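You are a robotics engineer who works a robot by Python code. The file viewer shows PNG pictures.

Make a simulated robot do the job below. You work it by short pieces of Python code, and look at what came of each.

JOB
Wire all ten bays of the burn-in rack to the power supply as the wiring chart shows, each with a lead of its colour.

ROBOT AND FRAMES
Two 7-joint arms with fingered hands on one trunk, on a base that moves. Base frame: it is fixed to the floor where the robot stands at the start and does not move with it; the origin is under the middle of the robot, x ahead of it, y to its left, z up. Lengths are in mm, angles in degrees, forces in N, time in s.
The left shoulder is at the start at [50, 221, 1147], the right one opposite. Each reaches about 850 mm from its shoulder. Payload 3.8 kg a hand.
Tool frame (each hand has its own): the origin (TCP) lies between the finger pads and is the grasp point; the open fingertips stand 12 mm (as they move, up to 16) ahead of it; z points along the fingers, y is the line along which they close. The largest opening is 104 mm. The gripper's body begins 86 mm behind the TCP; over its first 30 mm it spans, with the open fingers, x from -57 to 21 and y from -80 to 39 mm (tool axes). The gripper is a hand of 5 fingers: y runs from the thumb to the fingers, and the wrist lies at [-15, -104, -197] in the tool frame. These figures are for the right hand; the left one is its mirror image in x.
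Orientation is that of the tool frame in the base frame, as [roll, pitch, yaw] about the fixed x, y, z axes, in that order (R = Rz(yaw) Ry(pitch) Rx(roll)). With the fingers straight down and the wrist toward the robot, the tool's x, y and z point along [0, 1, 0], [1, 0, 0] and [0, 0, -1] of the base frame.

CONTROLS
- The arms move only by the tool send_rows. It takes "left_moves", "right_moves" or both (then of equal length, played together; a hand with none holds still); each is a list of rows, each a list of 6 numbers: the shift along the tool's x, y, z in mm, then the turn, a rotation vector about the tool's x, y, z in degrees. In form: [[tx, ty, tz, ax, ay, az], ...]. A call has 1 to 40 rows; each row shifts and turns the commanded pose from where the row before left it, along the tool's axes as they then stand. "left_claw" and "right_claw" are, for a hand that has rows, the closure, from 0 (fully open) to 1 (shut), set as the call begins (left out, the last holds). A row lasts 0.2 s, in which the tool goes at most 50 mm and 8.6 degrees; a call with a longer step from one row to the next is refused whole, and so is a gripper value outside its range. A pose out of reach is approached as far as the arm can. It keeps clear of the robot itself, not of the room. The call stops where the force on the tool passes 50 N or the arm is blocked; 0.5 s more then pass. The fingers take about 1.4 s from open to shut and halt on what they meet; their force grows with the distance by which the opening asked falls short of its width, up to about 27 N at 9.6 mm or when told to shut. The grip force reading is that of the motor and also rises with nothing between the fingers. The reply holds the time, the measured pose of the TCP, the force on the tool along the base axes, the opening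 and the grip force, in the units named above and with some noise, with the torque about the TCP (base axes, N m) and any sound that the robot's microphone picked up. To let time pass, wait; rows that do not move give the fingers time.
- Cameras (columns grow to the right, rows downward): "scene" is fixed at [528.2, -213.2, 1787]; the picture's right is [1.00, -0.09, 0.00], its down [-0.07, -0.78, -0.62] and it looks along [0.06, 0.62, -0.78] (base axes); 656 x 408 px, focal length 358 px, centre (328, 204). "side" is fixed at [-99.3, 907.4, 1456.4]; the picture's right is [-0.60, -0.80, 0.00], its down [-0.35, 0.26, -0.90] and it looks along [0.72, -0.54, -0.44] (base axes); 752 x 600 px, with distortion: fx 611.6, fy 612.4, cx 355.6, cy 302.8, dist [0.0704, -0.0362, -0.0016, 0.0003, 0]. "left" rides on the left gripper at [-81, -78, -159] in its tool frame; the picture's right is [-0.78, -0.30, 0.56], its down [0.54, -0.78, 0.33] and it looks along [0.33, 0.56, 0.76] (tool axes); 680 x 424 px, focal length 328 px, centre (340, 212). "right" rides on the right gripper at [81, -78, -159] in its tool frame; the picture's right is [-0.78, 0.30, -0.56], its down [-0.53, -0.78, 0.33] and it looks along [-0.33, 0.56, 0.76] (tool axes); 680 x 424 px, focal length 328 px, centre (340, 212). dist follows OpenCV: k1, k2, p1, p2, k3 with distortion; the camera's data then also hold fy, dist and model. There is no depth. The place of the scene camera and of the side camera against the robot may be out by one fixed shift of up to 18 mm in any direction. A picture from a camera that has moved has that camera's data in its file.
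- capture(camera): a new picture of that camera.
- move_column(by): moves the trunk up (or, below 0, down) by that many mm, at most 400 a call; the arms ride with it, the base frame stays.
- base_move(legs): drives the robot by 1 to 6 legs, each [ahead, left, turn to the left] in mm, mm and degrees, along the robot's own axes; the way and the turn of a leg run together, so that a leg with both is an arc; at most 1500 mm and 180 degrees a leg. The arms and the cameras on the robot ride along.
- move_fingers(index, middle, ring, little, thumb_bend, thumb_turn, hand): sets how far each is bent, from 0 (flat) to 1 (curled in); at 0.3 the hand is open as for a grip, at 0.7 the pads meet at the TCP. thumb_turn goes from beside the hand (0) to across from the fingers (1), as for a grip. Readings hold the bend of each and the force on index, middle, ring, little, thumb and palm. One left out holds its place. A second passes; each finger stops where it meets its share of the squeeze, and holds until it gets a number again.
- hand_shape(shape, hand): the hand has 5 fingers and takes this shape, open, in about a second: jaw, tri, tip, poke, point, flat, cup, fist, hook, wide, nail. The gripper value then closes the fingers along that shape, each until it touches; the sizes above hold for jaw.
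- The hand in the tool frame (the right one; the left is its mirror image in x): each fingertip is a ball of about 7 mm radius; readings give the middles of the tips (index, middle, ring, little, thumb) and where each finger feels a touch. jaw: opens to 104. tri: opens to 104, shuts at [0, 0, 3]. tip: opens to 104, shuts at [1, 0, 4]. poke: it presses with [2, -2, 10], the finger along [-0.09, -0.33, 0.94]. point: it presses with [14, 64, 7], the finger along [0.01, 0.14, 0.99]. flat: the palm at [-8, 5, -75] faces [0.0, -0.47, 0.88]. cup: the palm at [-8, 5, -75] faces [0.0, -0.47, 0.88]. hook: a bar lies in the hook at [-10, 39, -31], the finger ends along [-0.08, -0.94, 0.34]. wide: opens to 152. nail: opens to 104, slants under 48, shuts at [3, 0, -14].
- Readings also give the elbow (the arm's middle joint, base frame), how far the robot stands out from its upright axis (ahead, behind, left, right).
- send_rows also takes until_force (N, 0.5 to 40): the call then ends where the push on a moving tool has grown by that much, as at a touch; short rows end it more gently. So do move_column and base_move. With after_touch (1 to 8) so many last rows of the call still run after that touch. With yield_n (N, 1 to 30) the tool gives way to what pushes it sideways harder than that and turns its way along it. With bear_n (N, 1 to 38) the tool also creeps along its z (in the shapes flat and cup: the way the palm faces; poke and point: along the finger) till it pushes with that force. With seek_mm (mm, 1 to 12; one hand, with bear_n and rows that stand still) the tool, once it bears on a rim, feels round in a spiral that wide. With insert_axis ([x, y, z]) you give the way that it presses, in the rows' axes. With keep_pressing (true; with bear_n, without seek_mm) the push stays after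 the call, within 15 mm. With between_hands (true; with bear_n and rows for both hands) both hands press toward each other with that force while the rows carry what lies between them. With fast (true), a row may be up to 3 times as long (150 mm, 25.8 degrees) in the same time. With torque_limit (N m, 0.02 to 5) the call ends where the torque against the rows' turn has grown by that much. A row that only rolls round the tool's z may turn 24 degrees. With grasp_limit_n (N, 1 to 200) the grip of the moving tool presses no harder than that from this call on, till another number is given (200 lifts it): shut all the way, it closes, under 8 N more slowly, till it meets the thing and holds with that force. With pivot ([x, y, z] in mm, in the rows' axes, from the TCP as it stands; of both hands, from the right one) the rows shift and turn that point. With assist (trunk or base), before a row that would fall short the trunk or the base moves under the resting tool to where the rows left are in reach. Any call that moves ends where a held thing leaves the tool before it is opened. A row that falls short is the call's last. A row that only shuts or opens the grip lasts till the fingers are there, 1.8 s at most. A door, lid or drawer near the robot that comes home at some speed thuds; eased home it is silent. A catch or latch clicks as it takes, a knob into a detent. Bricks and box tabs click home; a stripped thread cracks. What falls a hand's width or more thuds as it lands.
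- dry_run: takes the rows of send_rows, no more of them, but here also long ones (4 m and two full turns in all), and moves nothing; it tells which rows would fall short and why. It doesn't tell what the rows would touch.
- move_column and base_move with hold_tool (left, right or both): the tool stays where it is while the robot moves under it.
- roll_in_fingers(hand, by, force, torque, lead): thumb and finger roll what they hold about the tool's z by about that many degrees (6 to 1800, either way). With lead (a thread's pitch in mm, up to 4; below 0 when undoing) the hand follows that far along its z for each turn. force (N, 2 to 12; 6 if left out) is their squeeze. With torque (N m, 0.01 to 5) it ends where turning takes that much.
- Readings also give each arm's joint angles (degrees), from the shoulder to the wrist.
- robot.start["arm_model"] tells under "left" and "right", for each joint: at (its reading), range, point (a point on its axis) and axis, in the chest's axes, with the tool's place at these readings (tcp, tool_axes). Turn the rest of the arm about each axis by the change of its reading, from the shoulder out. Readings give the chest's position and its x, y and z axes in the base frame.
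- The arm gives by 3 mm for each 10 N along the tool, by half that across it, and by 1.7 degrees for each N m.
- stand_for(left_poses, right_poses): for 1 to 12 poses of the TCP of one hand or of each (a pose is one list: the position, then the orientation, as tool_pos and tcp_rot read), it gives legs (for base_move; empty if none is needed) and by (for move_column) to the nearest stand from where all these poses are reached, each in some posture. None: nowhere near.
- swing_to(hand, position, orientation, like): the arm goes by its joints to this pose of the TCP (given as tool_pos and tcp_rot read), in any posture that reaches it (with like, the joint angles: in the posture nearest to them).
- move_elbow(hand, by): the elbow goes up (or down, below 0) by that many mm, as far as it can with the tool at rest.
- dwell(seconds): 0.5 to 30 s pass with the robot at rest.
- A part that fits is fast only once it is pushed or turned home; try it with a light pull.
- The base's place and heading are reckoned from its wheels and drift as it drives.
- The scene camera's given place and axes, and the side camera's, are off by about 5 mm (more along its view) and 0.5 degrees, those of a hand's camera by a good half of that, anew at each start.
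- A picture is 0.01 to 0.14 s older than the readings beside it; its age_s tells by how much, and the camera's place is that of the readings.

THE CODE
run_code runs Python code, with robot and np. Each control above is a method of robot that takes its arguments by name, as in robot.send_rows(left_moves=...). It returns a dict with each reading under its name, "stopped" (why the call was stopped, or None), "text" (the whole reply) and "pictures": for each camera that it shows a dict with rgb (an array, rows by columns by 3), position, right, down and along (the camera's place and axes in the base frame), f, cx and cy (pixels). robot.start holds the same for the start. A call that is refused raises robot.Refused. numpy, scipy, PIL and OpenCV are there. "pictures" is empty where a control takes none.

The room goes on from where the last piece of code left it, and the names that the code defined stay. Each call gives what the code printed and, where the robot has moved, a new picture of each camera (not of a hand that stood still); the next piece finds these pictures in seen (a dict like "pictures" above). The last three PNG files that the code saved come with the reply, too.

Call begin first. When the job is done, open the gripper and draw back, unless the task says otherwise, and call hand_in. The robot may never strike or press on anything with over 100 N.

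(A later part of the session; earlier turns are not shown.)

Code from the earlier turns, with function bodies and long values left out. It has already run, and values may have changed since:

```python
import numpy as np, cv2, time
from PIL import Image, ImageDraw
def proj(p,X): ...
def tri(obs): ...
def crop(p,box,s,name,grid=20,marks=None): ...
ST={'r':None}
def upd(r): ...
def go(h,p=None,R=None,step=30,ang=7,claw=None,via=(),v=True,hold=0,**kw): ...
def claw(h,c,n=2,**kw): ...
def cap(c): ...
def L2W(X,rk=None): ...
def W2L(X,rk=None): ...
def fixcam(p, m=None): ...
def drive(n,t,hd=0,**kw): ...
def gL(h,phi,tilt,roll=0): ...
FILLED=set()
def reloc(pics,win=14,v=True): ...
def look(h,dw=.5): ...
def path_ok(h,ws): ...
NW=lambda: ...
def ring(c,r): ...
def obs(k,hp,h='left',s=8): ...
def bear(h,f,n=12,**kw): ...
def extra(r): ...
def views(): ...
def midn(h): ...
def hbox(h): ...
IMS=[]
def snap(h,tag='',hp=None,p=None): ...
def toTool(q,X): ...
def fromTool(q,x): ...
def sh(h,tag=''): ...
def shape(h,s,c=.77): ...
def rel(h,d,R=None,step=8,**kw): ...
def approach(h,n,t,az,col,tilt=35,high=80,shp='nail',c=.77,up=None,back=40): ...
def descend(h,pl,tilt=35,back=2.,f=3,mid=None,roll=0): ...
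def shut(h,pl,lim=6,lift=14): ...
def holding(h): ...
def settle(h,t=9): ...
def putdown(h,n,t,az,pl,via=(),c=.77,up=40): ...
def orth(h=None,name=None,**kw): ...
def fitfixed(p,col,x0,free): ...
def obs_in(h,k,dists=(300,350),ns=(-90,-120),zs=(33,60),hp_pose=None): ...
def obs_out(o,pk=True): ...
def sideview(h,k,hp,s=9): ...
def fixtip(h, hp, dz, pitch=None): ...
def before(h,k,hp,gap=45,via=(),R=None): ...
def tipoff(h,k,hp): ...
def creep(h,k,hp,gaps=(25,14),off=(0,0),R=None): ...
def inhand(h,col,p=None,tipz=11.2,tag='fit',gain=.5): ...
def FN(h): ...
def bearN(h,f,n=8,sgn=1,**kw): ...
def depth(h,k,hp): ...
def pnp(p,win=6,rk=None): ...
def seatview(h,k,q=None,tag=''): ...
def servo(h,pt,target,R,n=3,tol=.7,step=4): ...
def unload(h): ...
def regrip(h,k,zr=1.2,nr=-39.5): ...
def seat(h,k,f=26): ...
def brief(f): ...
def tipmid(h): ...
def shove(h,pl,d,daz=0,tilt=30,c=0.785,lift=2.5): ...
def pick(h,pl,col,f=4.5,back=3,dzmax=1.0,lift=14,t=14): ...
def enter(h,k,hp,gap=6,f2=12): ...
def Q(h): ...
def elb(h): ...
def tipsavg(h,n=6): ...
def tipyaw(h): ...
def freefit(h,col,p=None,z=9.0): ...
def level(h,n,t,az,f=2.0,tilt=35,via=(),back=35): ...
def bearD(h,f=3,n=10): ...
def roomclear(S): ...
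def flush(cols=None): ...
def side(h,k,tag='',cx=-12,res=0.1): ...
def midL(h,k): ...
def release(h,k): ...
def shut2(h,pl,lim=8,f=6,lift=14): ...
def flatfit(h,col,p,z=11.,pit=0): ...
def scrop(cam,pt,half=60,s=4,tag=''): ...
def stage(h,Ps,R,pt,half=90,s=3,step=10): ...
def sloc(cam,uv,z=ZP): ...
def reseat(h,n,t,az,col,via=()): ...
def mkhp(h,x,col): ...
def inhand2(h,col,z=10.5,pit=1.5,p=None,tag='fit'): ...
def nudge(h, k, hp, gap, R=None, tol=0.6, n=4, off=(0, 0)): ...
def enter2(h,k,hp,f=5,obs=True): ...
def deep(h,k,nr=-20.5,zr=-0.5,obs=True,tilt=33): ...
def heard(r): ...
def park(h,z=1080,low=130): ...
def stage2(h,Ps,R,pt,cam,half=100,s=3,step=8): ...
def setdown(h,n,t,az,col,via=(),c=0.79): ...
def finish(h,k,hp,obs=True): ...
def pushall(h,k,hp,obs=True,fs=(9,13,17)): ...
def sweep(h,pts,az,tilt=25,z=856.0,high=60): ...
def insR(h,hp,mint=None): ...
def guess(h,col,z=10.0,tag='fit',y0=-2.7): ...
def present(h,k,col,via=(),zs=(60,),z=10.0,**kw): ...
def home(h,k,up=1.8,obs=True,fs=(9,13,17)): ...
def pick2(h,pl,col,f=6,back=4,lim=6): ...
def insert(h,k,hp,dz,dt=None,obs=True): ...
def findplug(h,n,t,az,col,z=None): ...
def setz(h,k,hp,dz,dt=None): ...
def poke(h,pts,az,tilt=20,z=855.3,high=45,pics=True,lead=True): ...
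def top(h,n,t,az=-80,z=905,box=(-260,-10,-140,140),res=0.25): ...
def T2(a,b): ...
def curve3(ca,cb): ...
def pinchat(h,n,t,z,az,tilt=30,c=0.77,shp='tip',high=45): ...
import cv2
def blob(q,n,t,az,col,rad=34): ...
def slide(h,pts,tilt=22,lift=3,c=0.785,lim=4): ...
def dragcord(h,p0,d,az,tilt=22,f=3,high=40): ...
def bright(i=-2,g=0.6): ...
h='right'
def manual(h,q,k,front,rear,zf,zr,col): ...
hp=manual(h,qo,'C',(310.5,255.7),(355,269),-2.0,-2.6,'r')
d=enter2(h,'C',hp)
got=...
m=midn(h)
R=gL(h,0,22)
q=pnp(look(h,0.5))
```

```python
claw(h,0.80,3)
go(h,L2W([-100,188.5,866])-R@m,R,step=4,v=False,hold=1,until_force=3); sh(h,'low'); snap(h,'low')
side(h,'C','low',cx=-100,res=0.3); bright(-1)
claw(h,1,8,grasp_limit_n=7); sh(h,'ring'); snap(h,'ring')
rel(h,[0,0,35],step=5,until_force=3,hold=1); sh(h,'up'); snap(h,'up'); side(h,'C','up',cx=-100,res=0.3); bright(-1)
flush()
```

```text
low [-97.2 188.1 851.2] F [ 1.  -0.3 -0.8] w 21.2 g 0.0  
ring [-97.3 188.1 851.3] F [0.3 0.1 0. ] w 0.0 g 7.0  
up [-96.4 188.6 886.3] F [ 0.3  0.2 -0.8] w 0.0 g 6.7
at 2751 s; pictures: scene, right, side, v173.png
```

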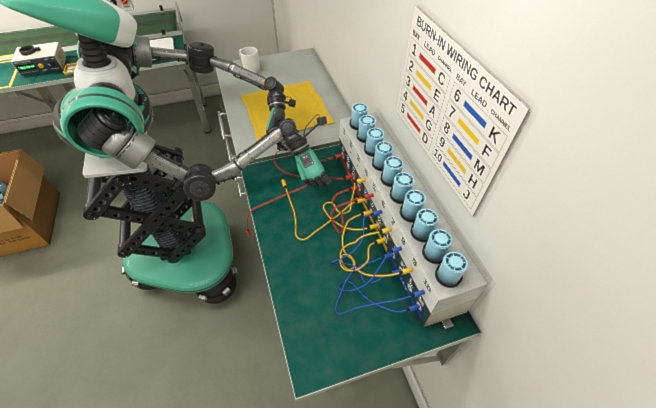

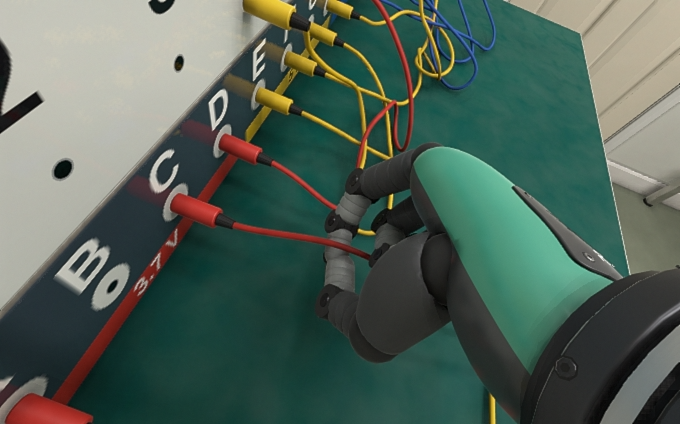

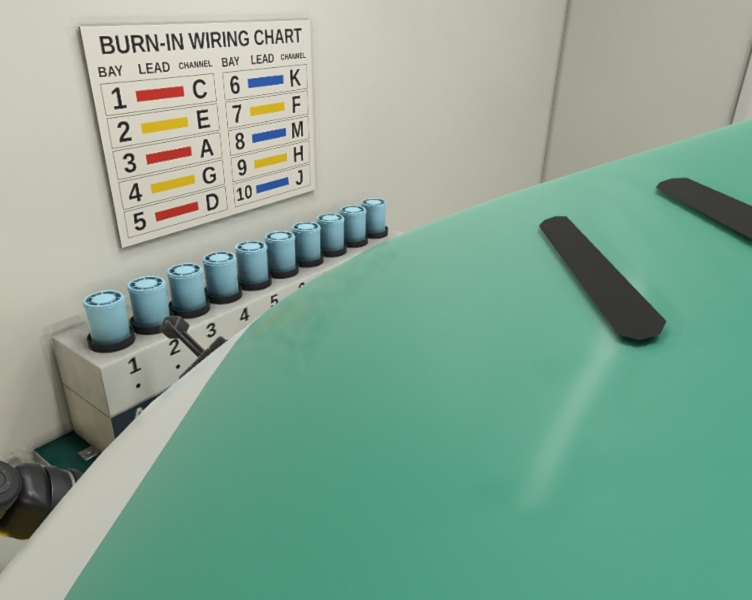

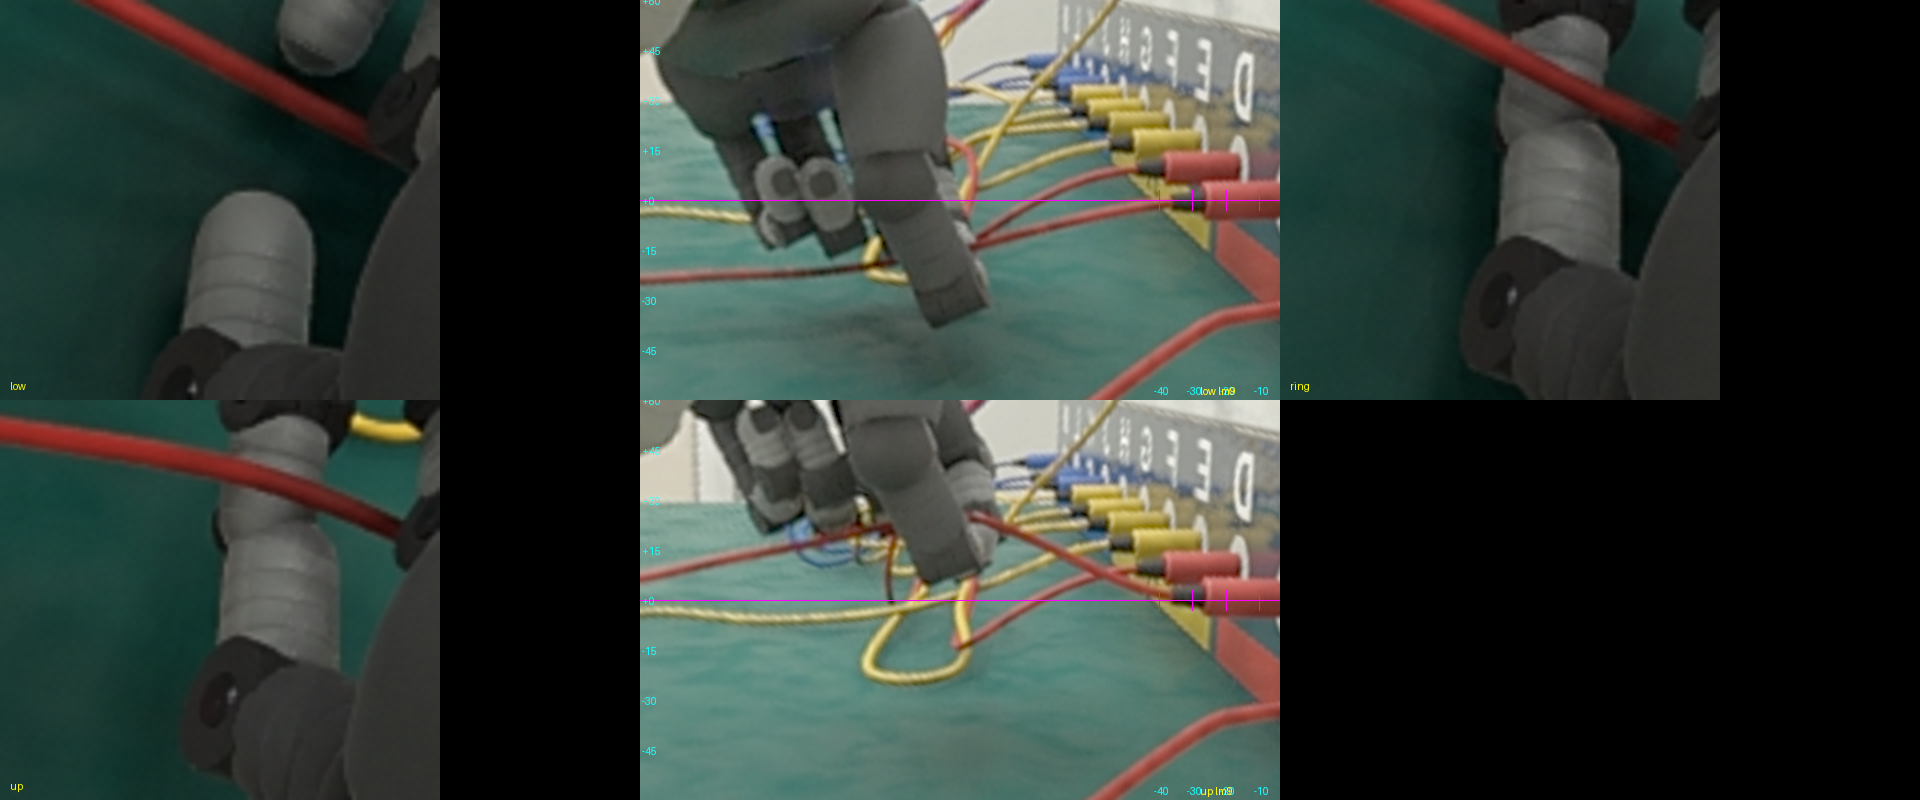

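```python
obs_out('left')
R=gL(h,10,22)
def ringto(pts,step=8,uf=3):
    ws=[(L2W(p[:3])-gL(h,p[3],22)@m,gL(h,p[3],22)) for p in pts]
    if not path_ok(h,ws): return None
    r=go(h,*ws[-1],via=ws[:-1],step=step,ang=3,v=False,until_force=uf,hold=2); sh(h,'ring'); return r
r=ringto([(-180,192,925,5),(-300,195,945,12)])
scrop('scene',[-280,200,880],60,5,'a')
if r and not r['stopped']:
    r=ringto([(-338,197,975,15)],step=5); scrop('scene',[-280,200,880],60,5,'b')
flush()
```

```text
park left None [-5.7, 77.0, 40.3, 135.3, 82.7, -73.4, 65.1]
 q [  29.   44.   18.  135.   64. -104.   56.] [-587.  997.  964.]
ring [-296.1  193.6  929.4] F [-0.3  0.  -0.2] w 0.0 g 6.5  
ring [-333.8  196.8  959.1] F [ 0.6  0.8 -0.7] w 0.0 g 6.8
at 2773 s; pictures: scene, right, left, side, v174.png
```

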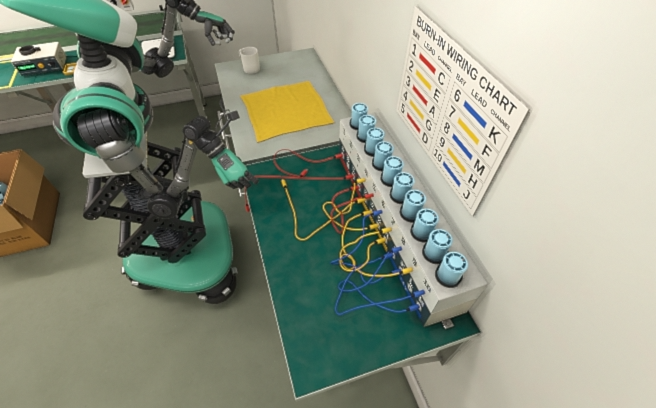

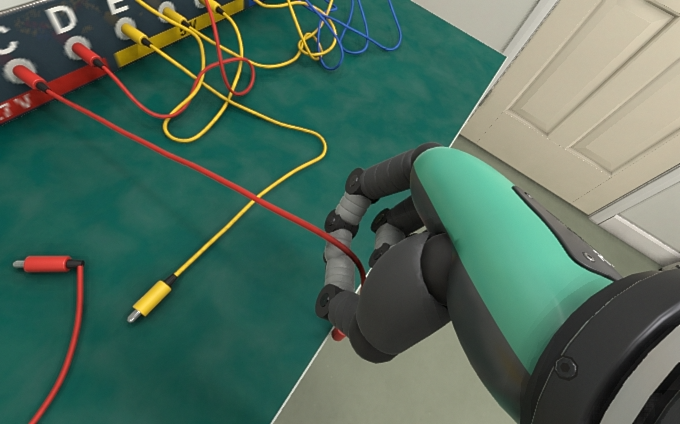

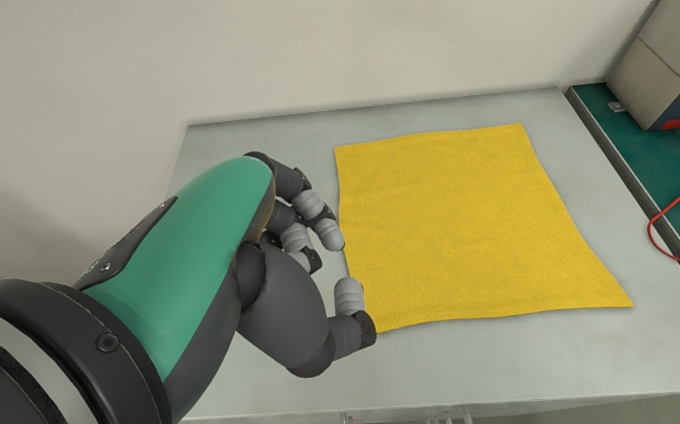

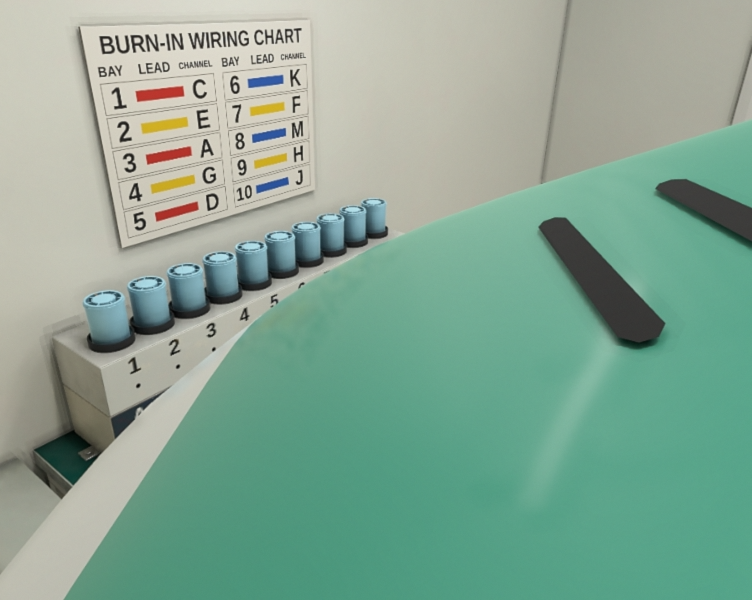

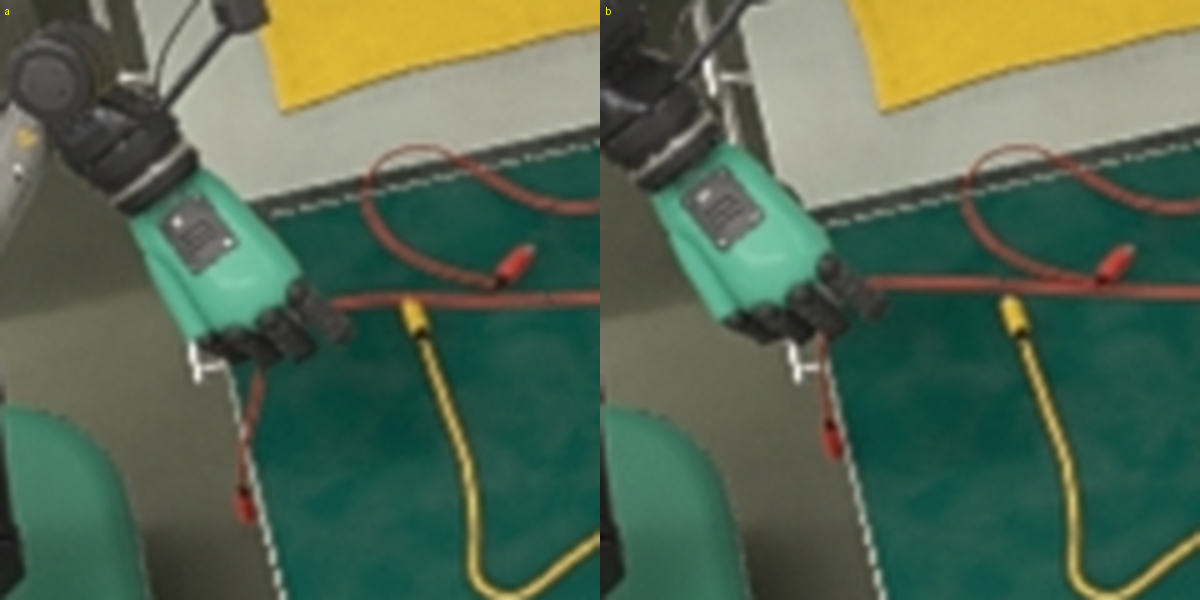

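```python
r=ringto([(-338,197,1035,22)],step=5); scrop('scene',[-280,200,880],60,5,'a')
r=ringto([(-305,260,1045,40),(-272,315,1045,55)],step=6)
upd(robot.dwell(seconds=1.5))
ps=cap('scene'); pr=look(h)
crop(ps,(215,120,335,240),8,'a.png',grid=10)
Image.fromarray(pr['rgb']).resize((1360,848)).save('b.png'); print(Q(h)); IMS.clear()
```

```text
right hand would fall short: row 1 (row 1: joint 4, 6 at its end (1 is at the shoulder); short by 52.0 mm and 6.0 degrees; the last pose is in reach with the trunk moved by -50.0 mm; with assist the robot looks for a place from which the rows are in reach)
right fingertips at the last pose, as now bent (base frame): [[329.0, 602.0, 1037.0], [305.0, 583.0, 1072.0], [290.0, 572.0, 1073.0], [279.0, 564.0, 1073.0], [321.0, 604.0, 1036.0]]
right hand would fall short: row 2, 3 (row 2: the arm would meet the robot's body; short by 3.0 mm and 1.0 degrees; another posture of the arm reaches the last pose; with assist the robot looks for a place from which the rows are in reach)
right fingertips at the last pose, as now bent (base frame): [[345.0, 738.0, 1048.0], [335.0, 709.0, 1083.0], [329.0, 691.0, 1084.0], [324.0, 680.0, 1083.0], [337.0, 735.0, 1047.0]]
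[  15.    7.   15.  144.  -19. -115.   54.]
at 2775 s; pictures: scene, side, a.png, b.png
```

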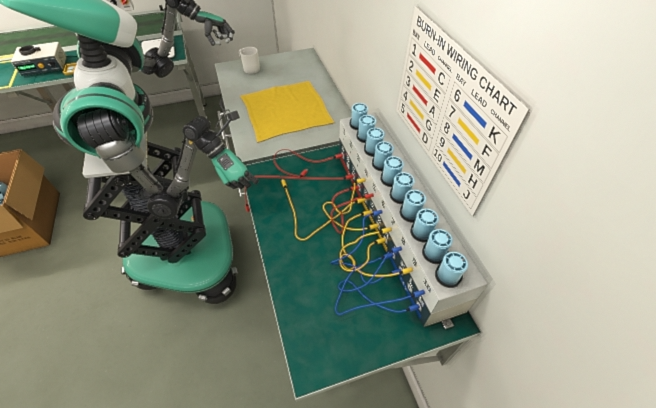

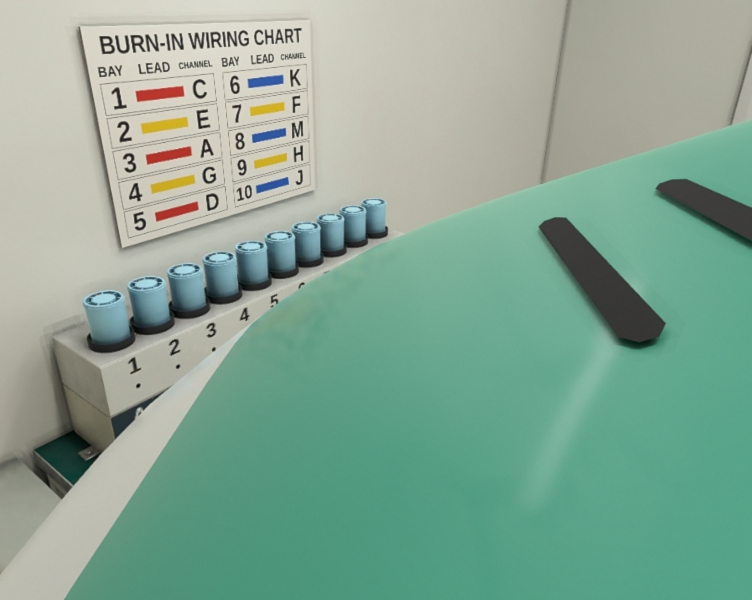

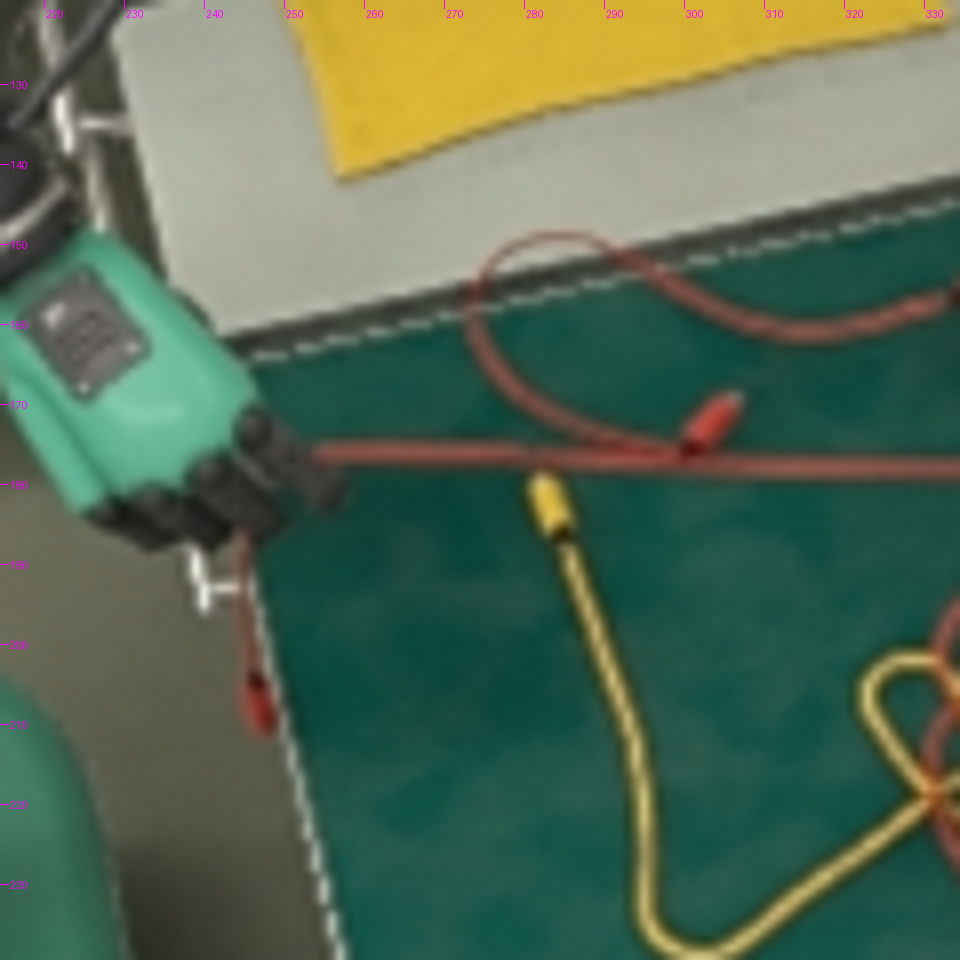

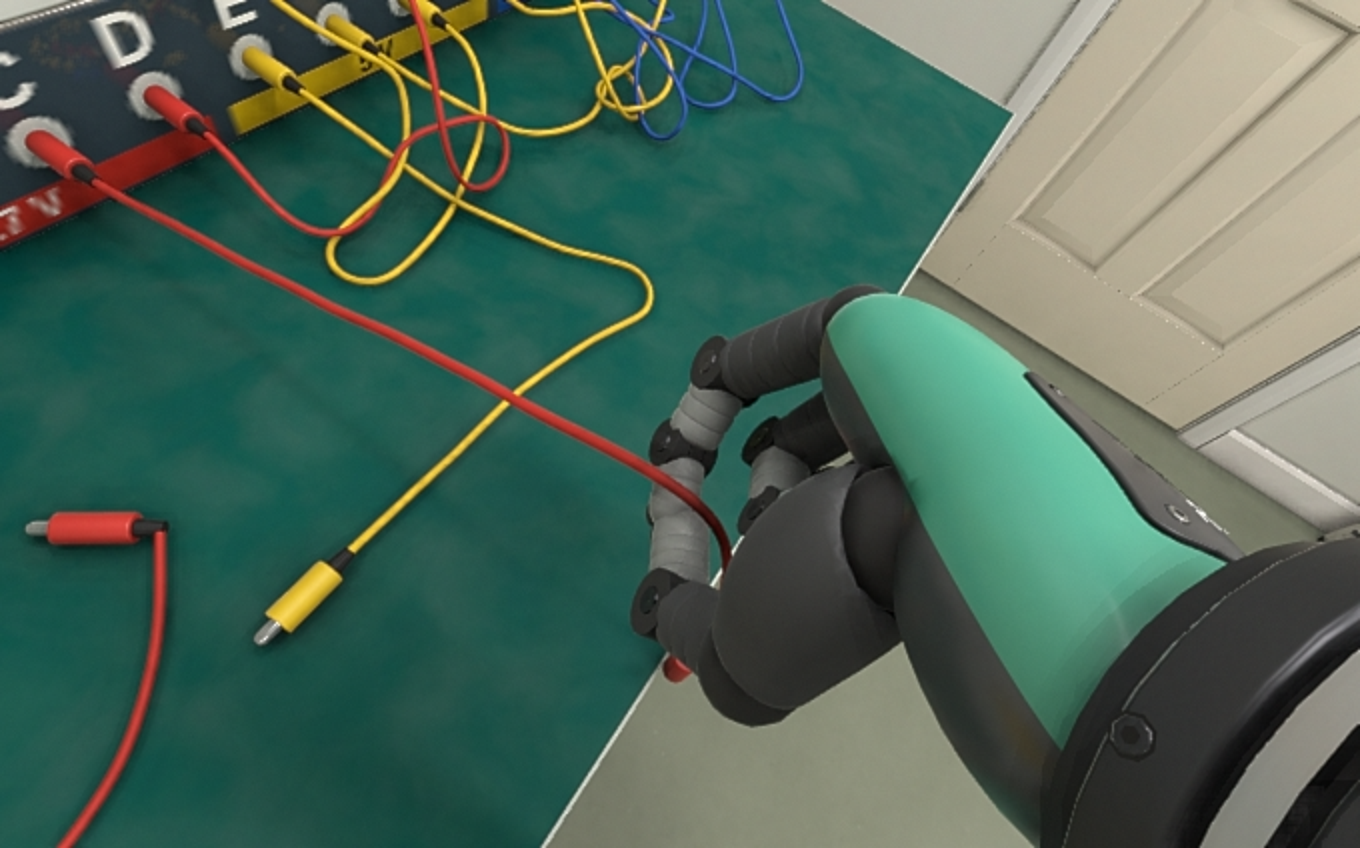

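```python
try:
    X=tri([(fixcam(ps) if False else ps,(247,208)),(pnp(pr),(338.5,335))]); print(W2L(X[0]).round(0))
except Exception as e: print(e)
drive(-840,570,hold_tool='right'); print(Q(h))
reloc([look('right')])
def ringto(pts,step=8,uf=3,tilt=35):
    ws=[(L2W(p[:3])-gL(h,p[3],tilt)@m,gL(h,p[3],tilt)) for p in pts]
    if not path_ok(h,ws): return None
    r=go(h,*ws[-1],via=ws[:-1],step=step,ang=3,v=False,until_force=uf,hold=2); sh(h,'ring'); return r
r=ringto([(-338,197,1005,18),(-335,197,1045,22)],step=5); scrop('scene',[-280,200,900],60,5,'a'); print(Q(h))
flush()
```

```text
[-365.  180.  798.]
base [-837.06  570.1    -0.03] None
[  30.    8.   10.  122.  -22. -109.   58.]
reloc: too few
ring [-328.   198.9 1031.1] F [ 2.4 -0.3 -1.5] w 0.0 g 6.9  
[  33.   12.   15.  129.   -6. -108.   59.]
at 2782 s; pictures: scene, right, left, side, v175.png
```

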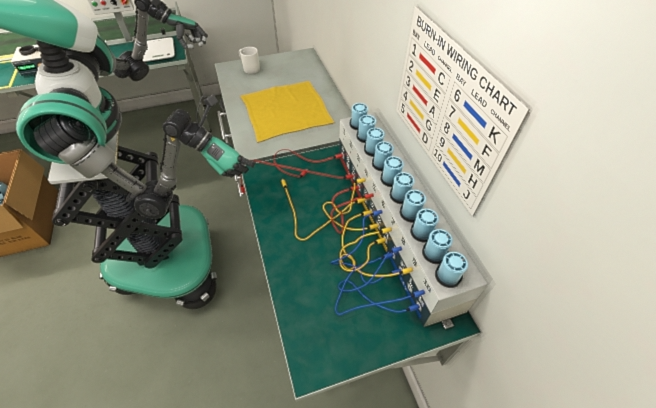

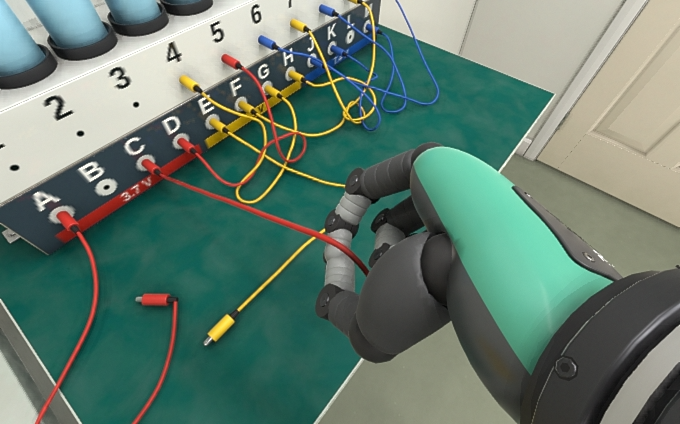

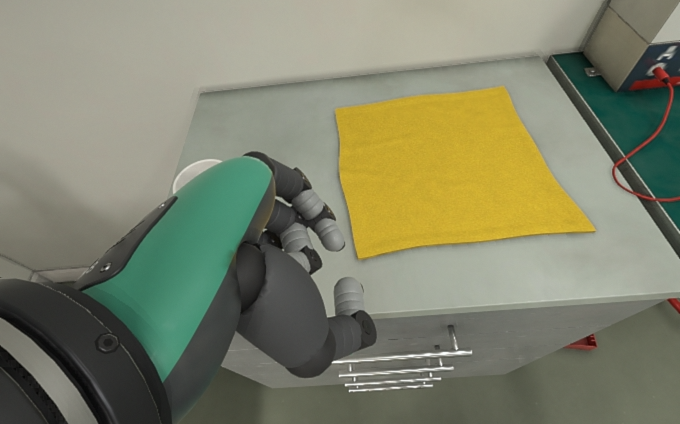

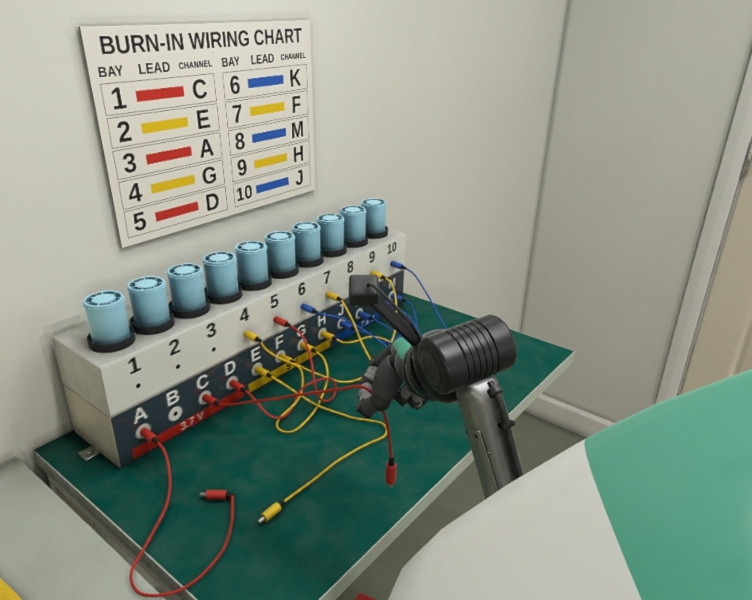

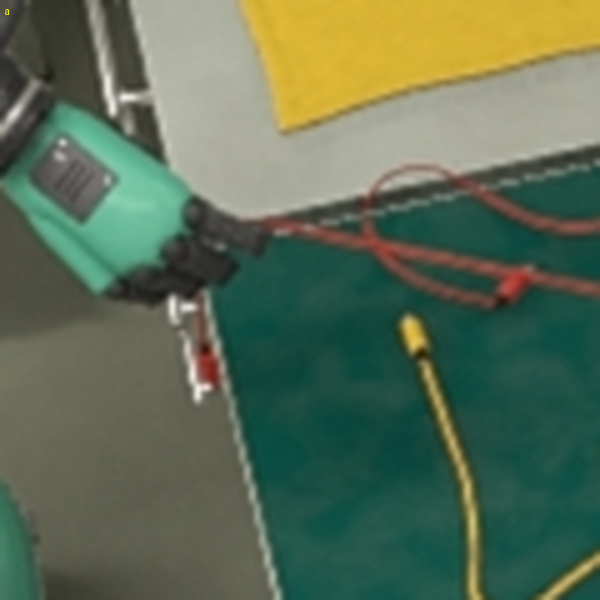

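```python
brief(sloc); brief(scrop)
def redblob(p,uv,rad=14):
    u,v=map(int,uv); a=p['rgb'][v-rad:v+rad,u-rad:u+rad].astype(float)
    mk=((a[...,0]-a[...,1]>45)&(a[...,0]-a[...,2]>40)).astype(np.uint8)
    k=3 if p['rgb'].shape[0]<500 else 6
    mk=cv2.morphologyEx(mk,cv2.MORPH_OPEN,np.ones((k,k),np.uint8)); ys,xs=np.nonzero(mk)
    return (u-rad+xs.mean()+0.5,v-rad+ys.mean()+0.5) if len(xs) else None
ps=cap('scene'); pd=cap('side')
a=redblob(ps,(245,190),9); b=redblob(pd,(391,473),22); print(a,b)
print(sloc('scene',(284,183)),sloc('side',(270,512)))
X=tri([(ps,a),(pd,b)]); print(W2L(X[0]).round(0),X[1])
X0=tri([(ps,(283.5,182.7)),(pd,(271,511))]); print('yellow ref',W2L(X0[0]).round(0),X0[1])
```

```text
## sloc (cam, uv, z=852.9961853835822)
cap cam (1) ->p; fixcam p (1) ->q; W2L onz q, uv z (3) (1) .round (0) return_val push_exc_i Exception check_exc_ ?FALSE ; p ->q; pop_except jump_backw reraise copy pop_except reraise
## scrop (cam, pt, half=60, s=4, tag='')
cap cam (1) ->p; proj p L2W pt (1) (2) ->uv; Image .fromarray p 'rgb' [] (1) .crop int uv 0 [] (1) half - int uv 1 [] (1) half - int uv 0 [] (1) half + int uv 1 [] (1) half + B4 (1) .resize 2 half * s * 2 half * s * B2 Image .LANCZOS (2) ->im; ImageDraw .Draw im (1) .text (5, 5) tag (255, 255, 0) ('fill',) (3) ; IMS .append im (1) ; return_con
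(np.float64(242.78571428571428), np.float64(189.21428571428572)) (np.float64(392.22340425531917), np.float64(475.13829787234044))
[-210.  180.  853.] [-207.  182.  853.]
[-358.  131.  947.] [0.62 0.62]
yellow ref [-210.  181.  854.] [1.35 1.35]
at 2782 s; pictures: none, as the robot has not moved
```

```python
reloc([look('right')],win=16)
r=ringto([(-295,170,1040,20),(-258,150,1010,18),(-256,150,978,18)],step=6)
upd(robot.dwell(seconds=1))
ps=cap('scene'); pd=cap('side')
OFF=np.array([-18,81,0.])
u1=proj(ps,L2W(np.array([-295,155,880])-OFF)); u2=proj(pd,L2W(np.array([-295,155,880])-OFF))
a=redblob(ps,u1,14); b=redblob(pd,u2,30); print(u1,a,u2,b)
if a and b: print(W2L(tri([(ps,a),(pd,b)])[0]).round(0)+OFF)
scrop('side',np.array([-260,170,880])-OFF,120,3,'a'); scrop('scene',np.array([-260,170,880])-OFF,60,6,'a'); flush()
```

```text
reloc [18] moved [-1.52 -0.55 -0.01] res 0.04
ring [-251.1  149.5  964.8] F [ 0.2 -0.2  0. ] w 0.0 g 6.2  
[275.9  206.49] (np.float64(278.5), np.float64(209.5)) [359.46 466.99] (np.float64(357.538961038961), np.float64(470.03246753246754))
[-289.  150.  868.]
at 2789 s; pictures: scene, right, side, v176.png
```

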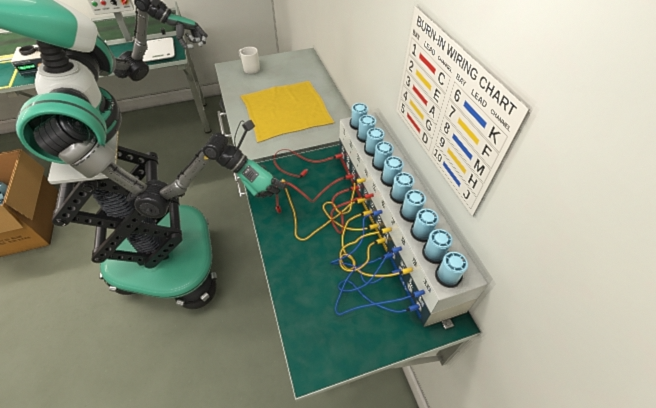

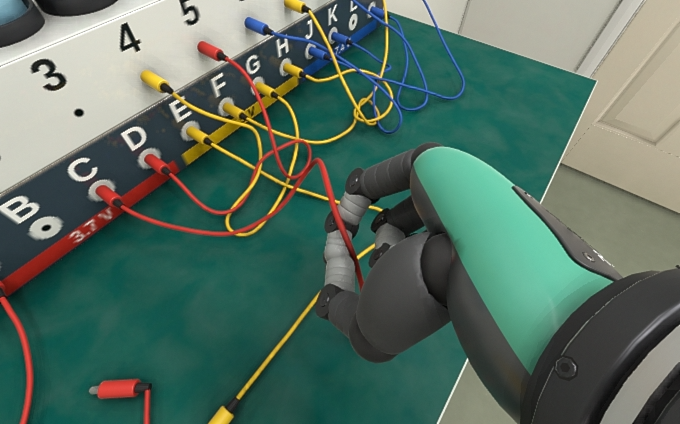

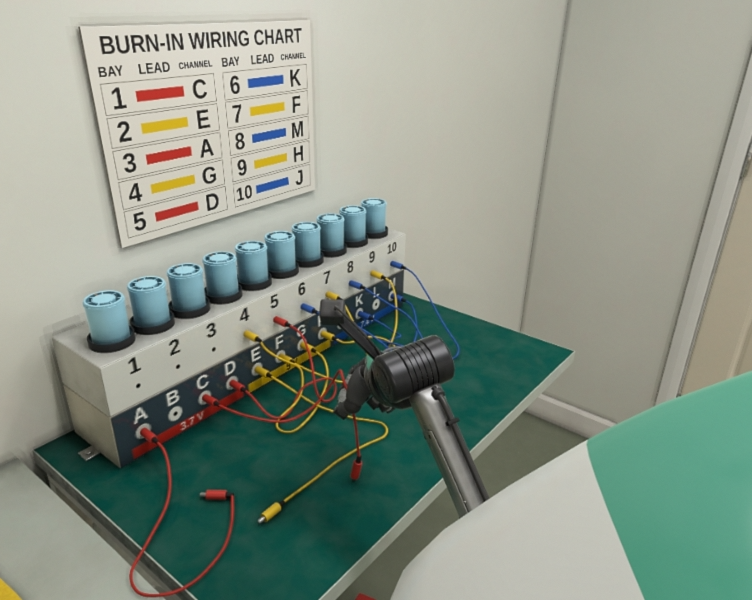

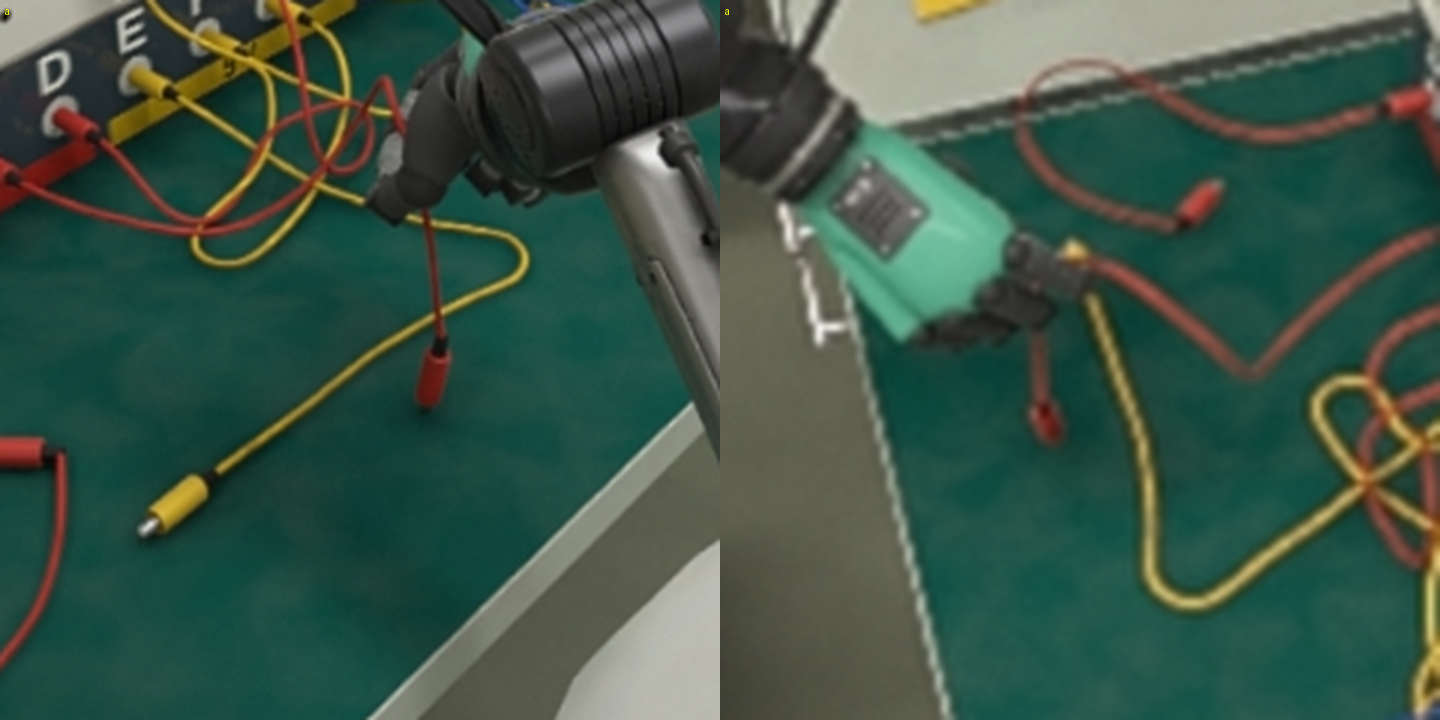

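```python
r=ringto([(-254,125,958,18),(-252,90,930,18),(-250,52,895,18),(-250,35,878,18)],step=6)
scrop('side',np.array([-260,120,870])-OFF,120,3,'a'); scrop('scene',np.array([-260,120,870])-OFF,60,6,'a'); flush()
```

```text
ring [-244.2   35.7  866.5] F [-0.1  0.1  0.2] w 0.0 g 7.1
at 2796 s; pictures: scene, right, side, v177.png
```

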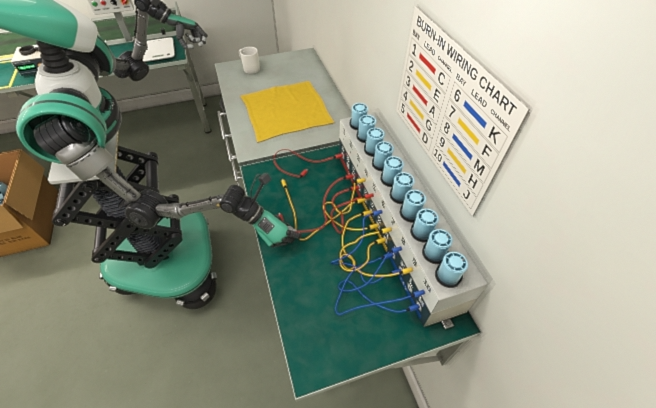

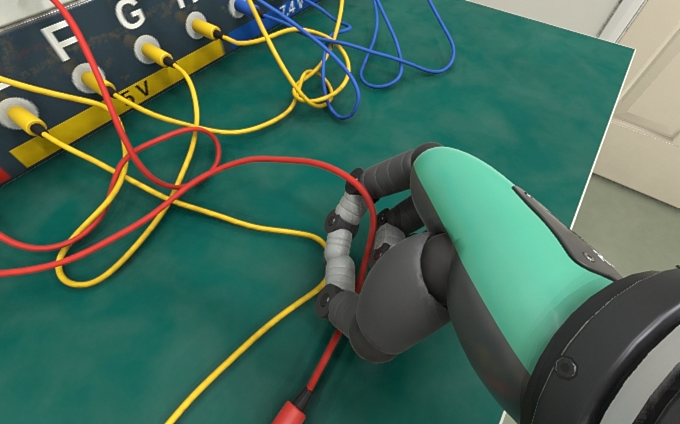

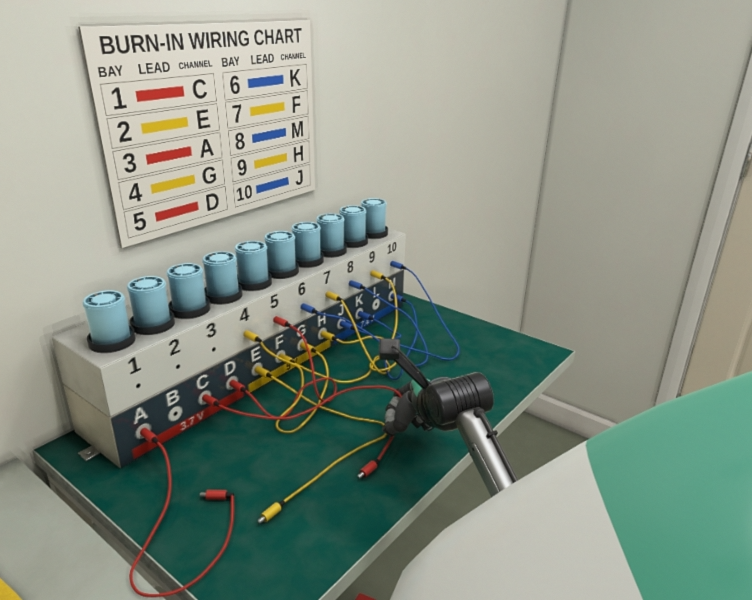

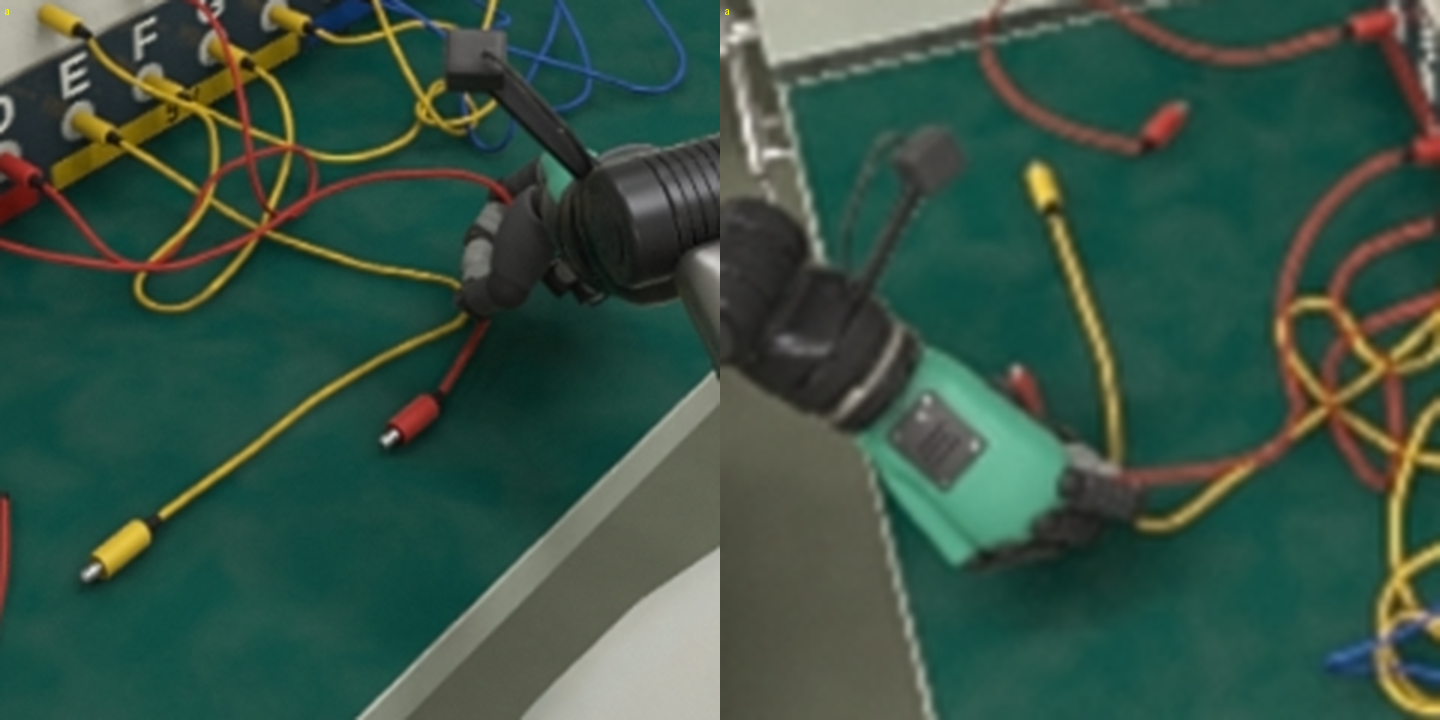

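```python
claw(h,0.5,8); snap(h,'open'); p=look(h); IMS.append(Image.fromarray(p['rgb']))
rel(h,[0,-18,12],step=4); p=look(h); IMS.append(Image.fromarray(p['rgb']))
flush()
```

```text
at 2801 s; pictures: scene, right, side, v178.png
```

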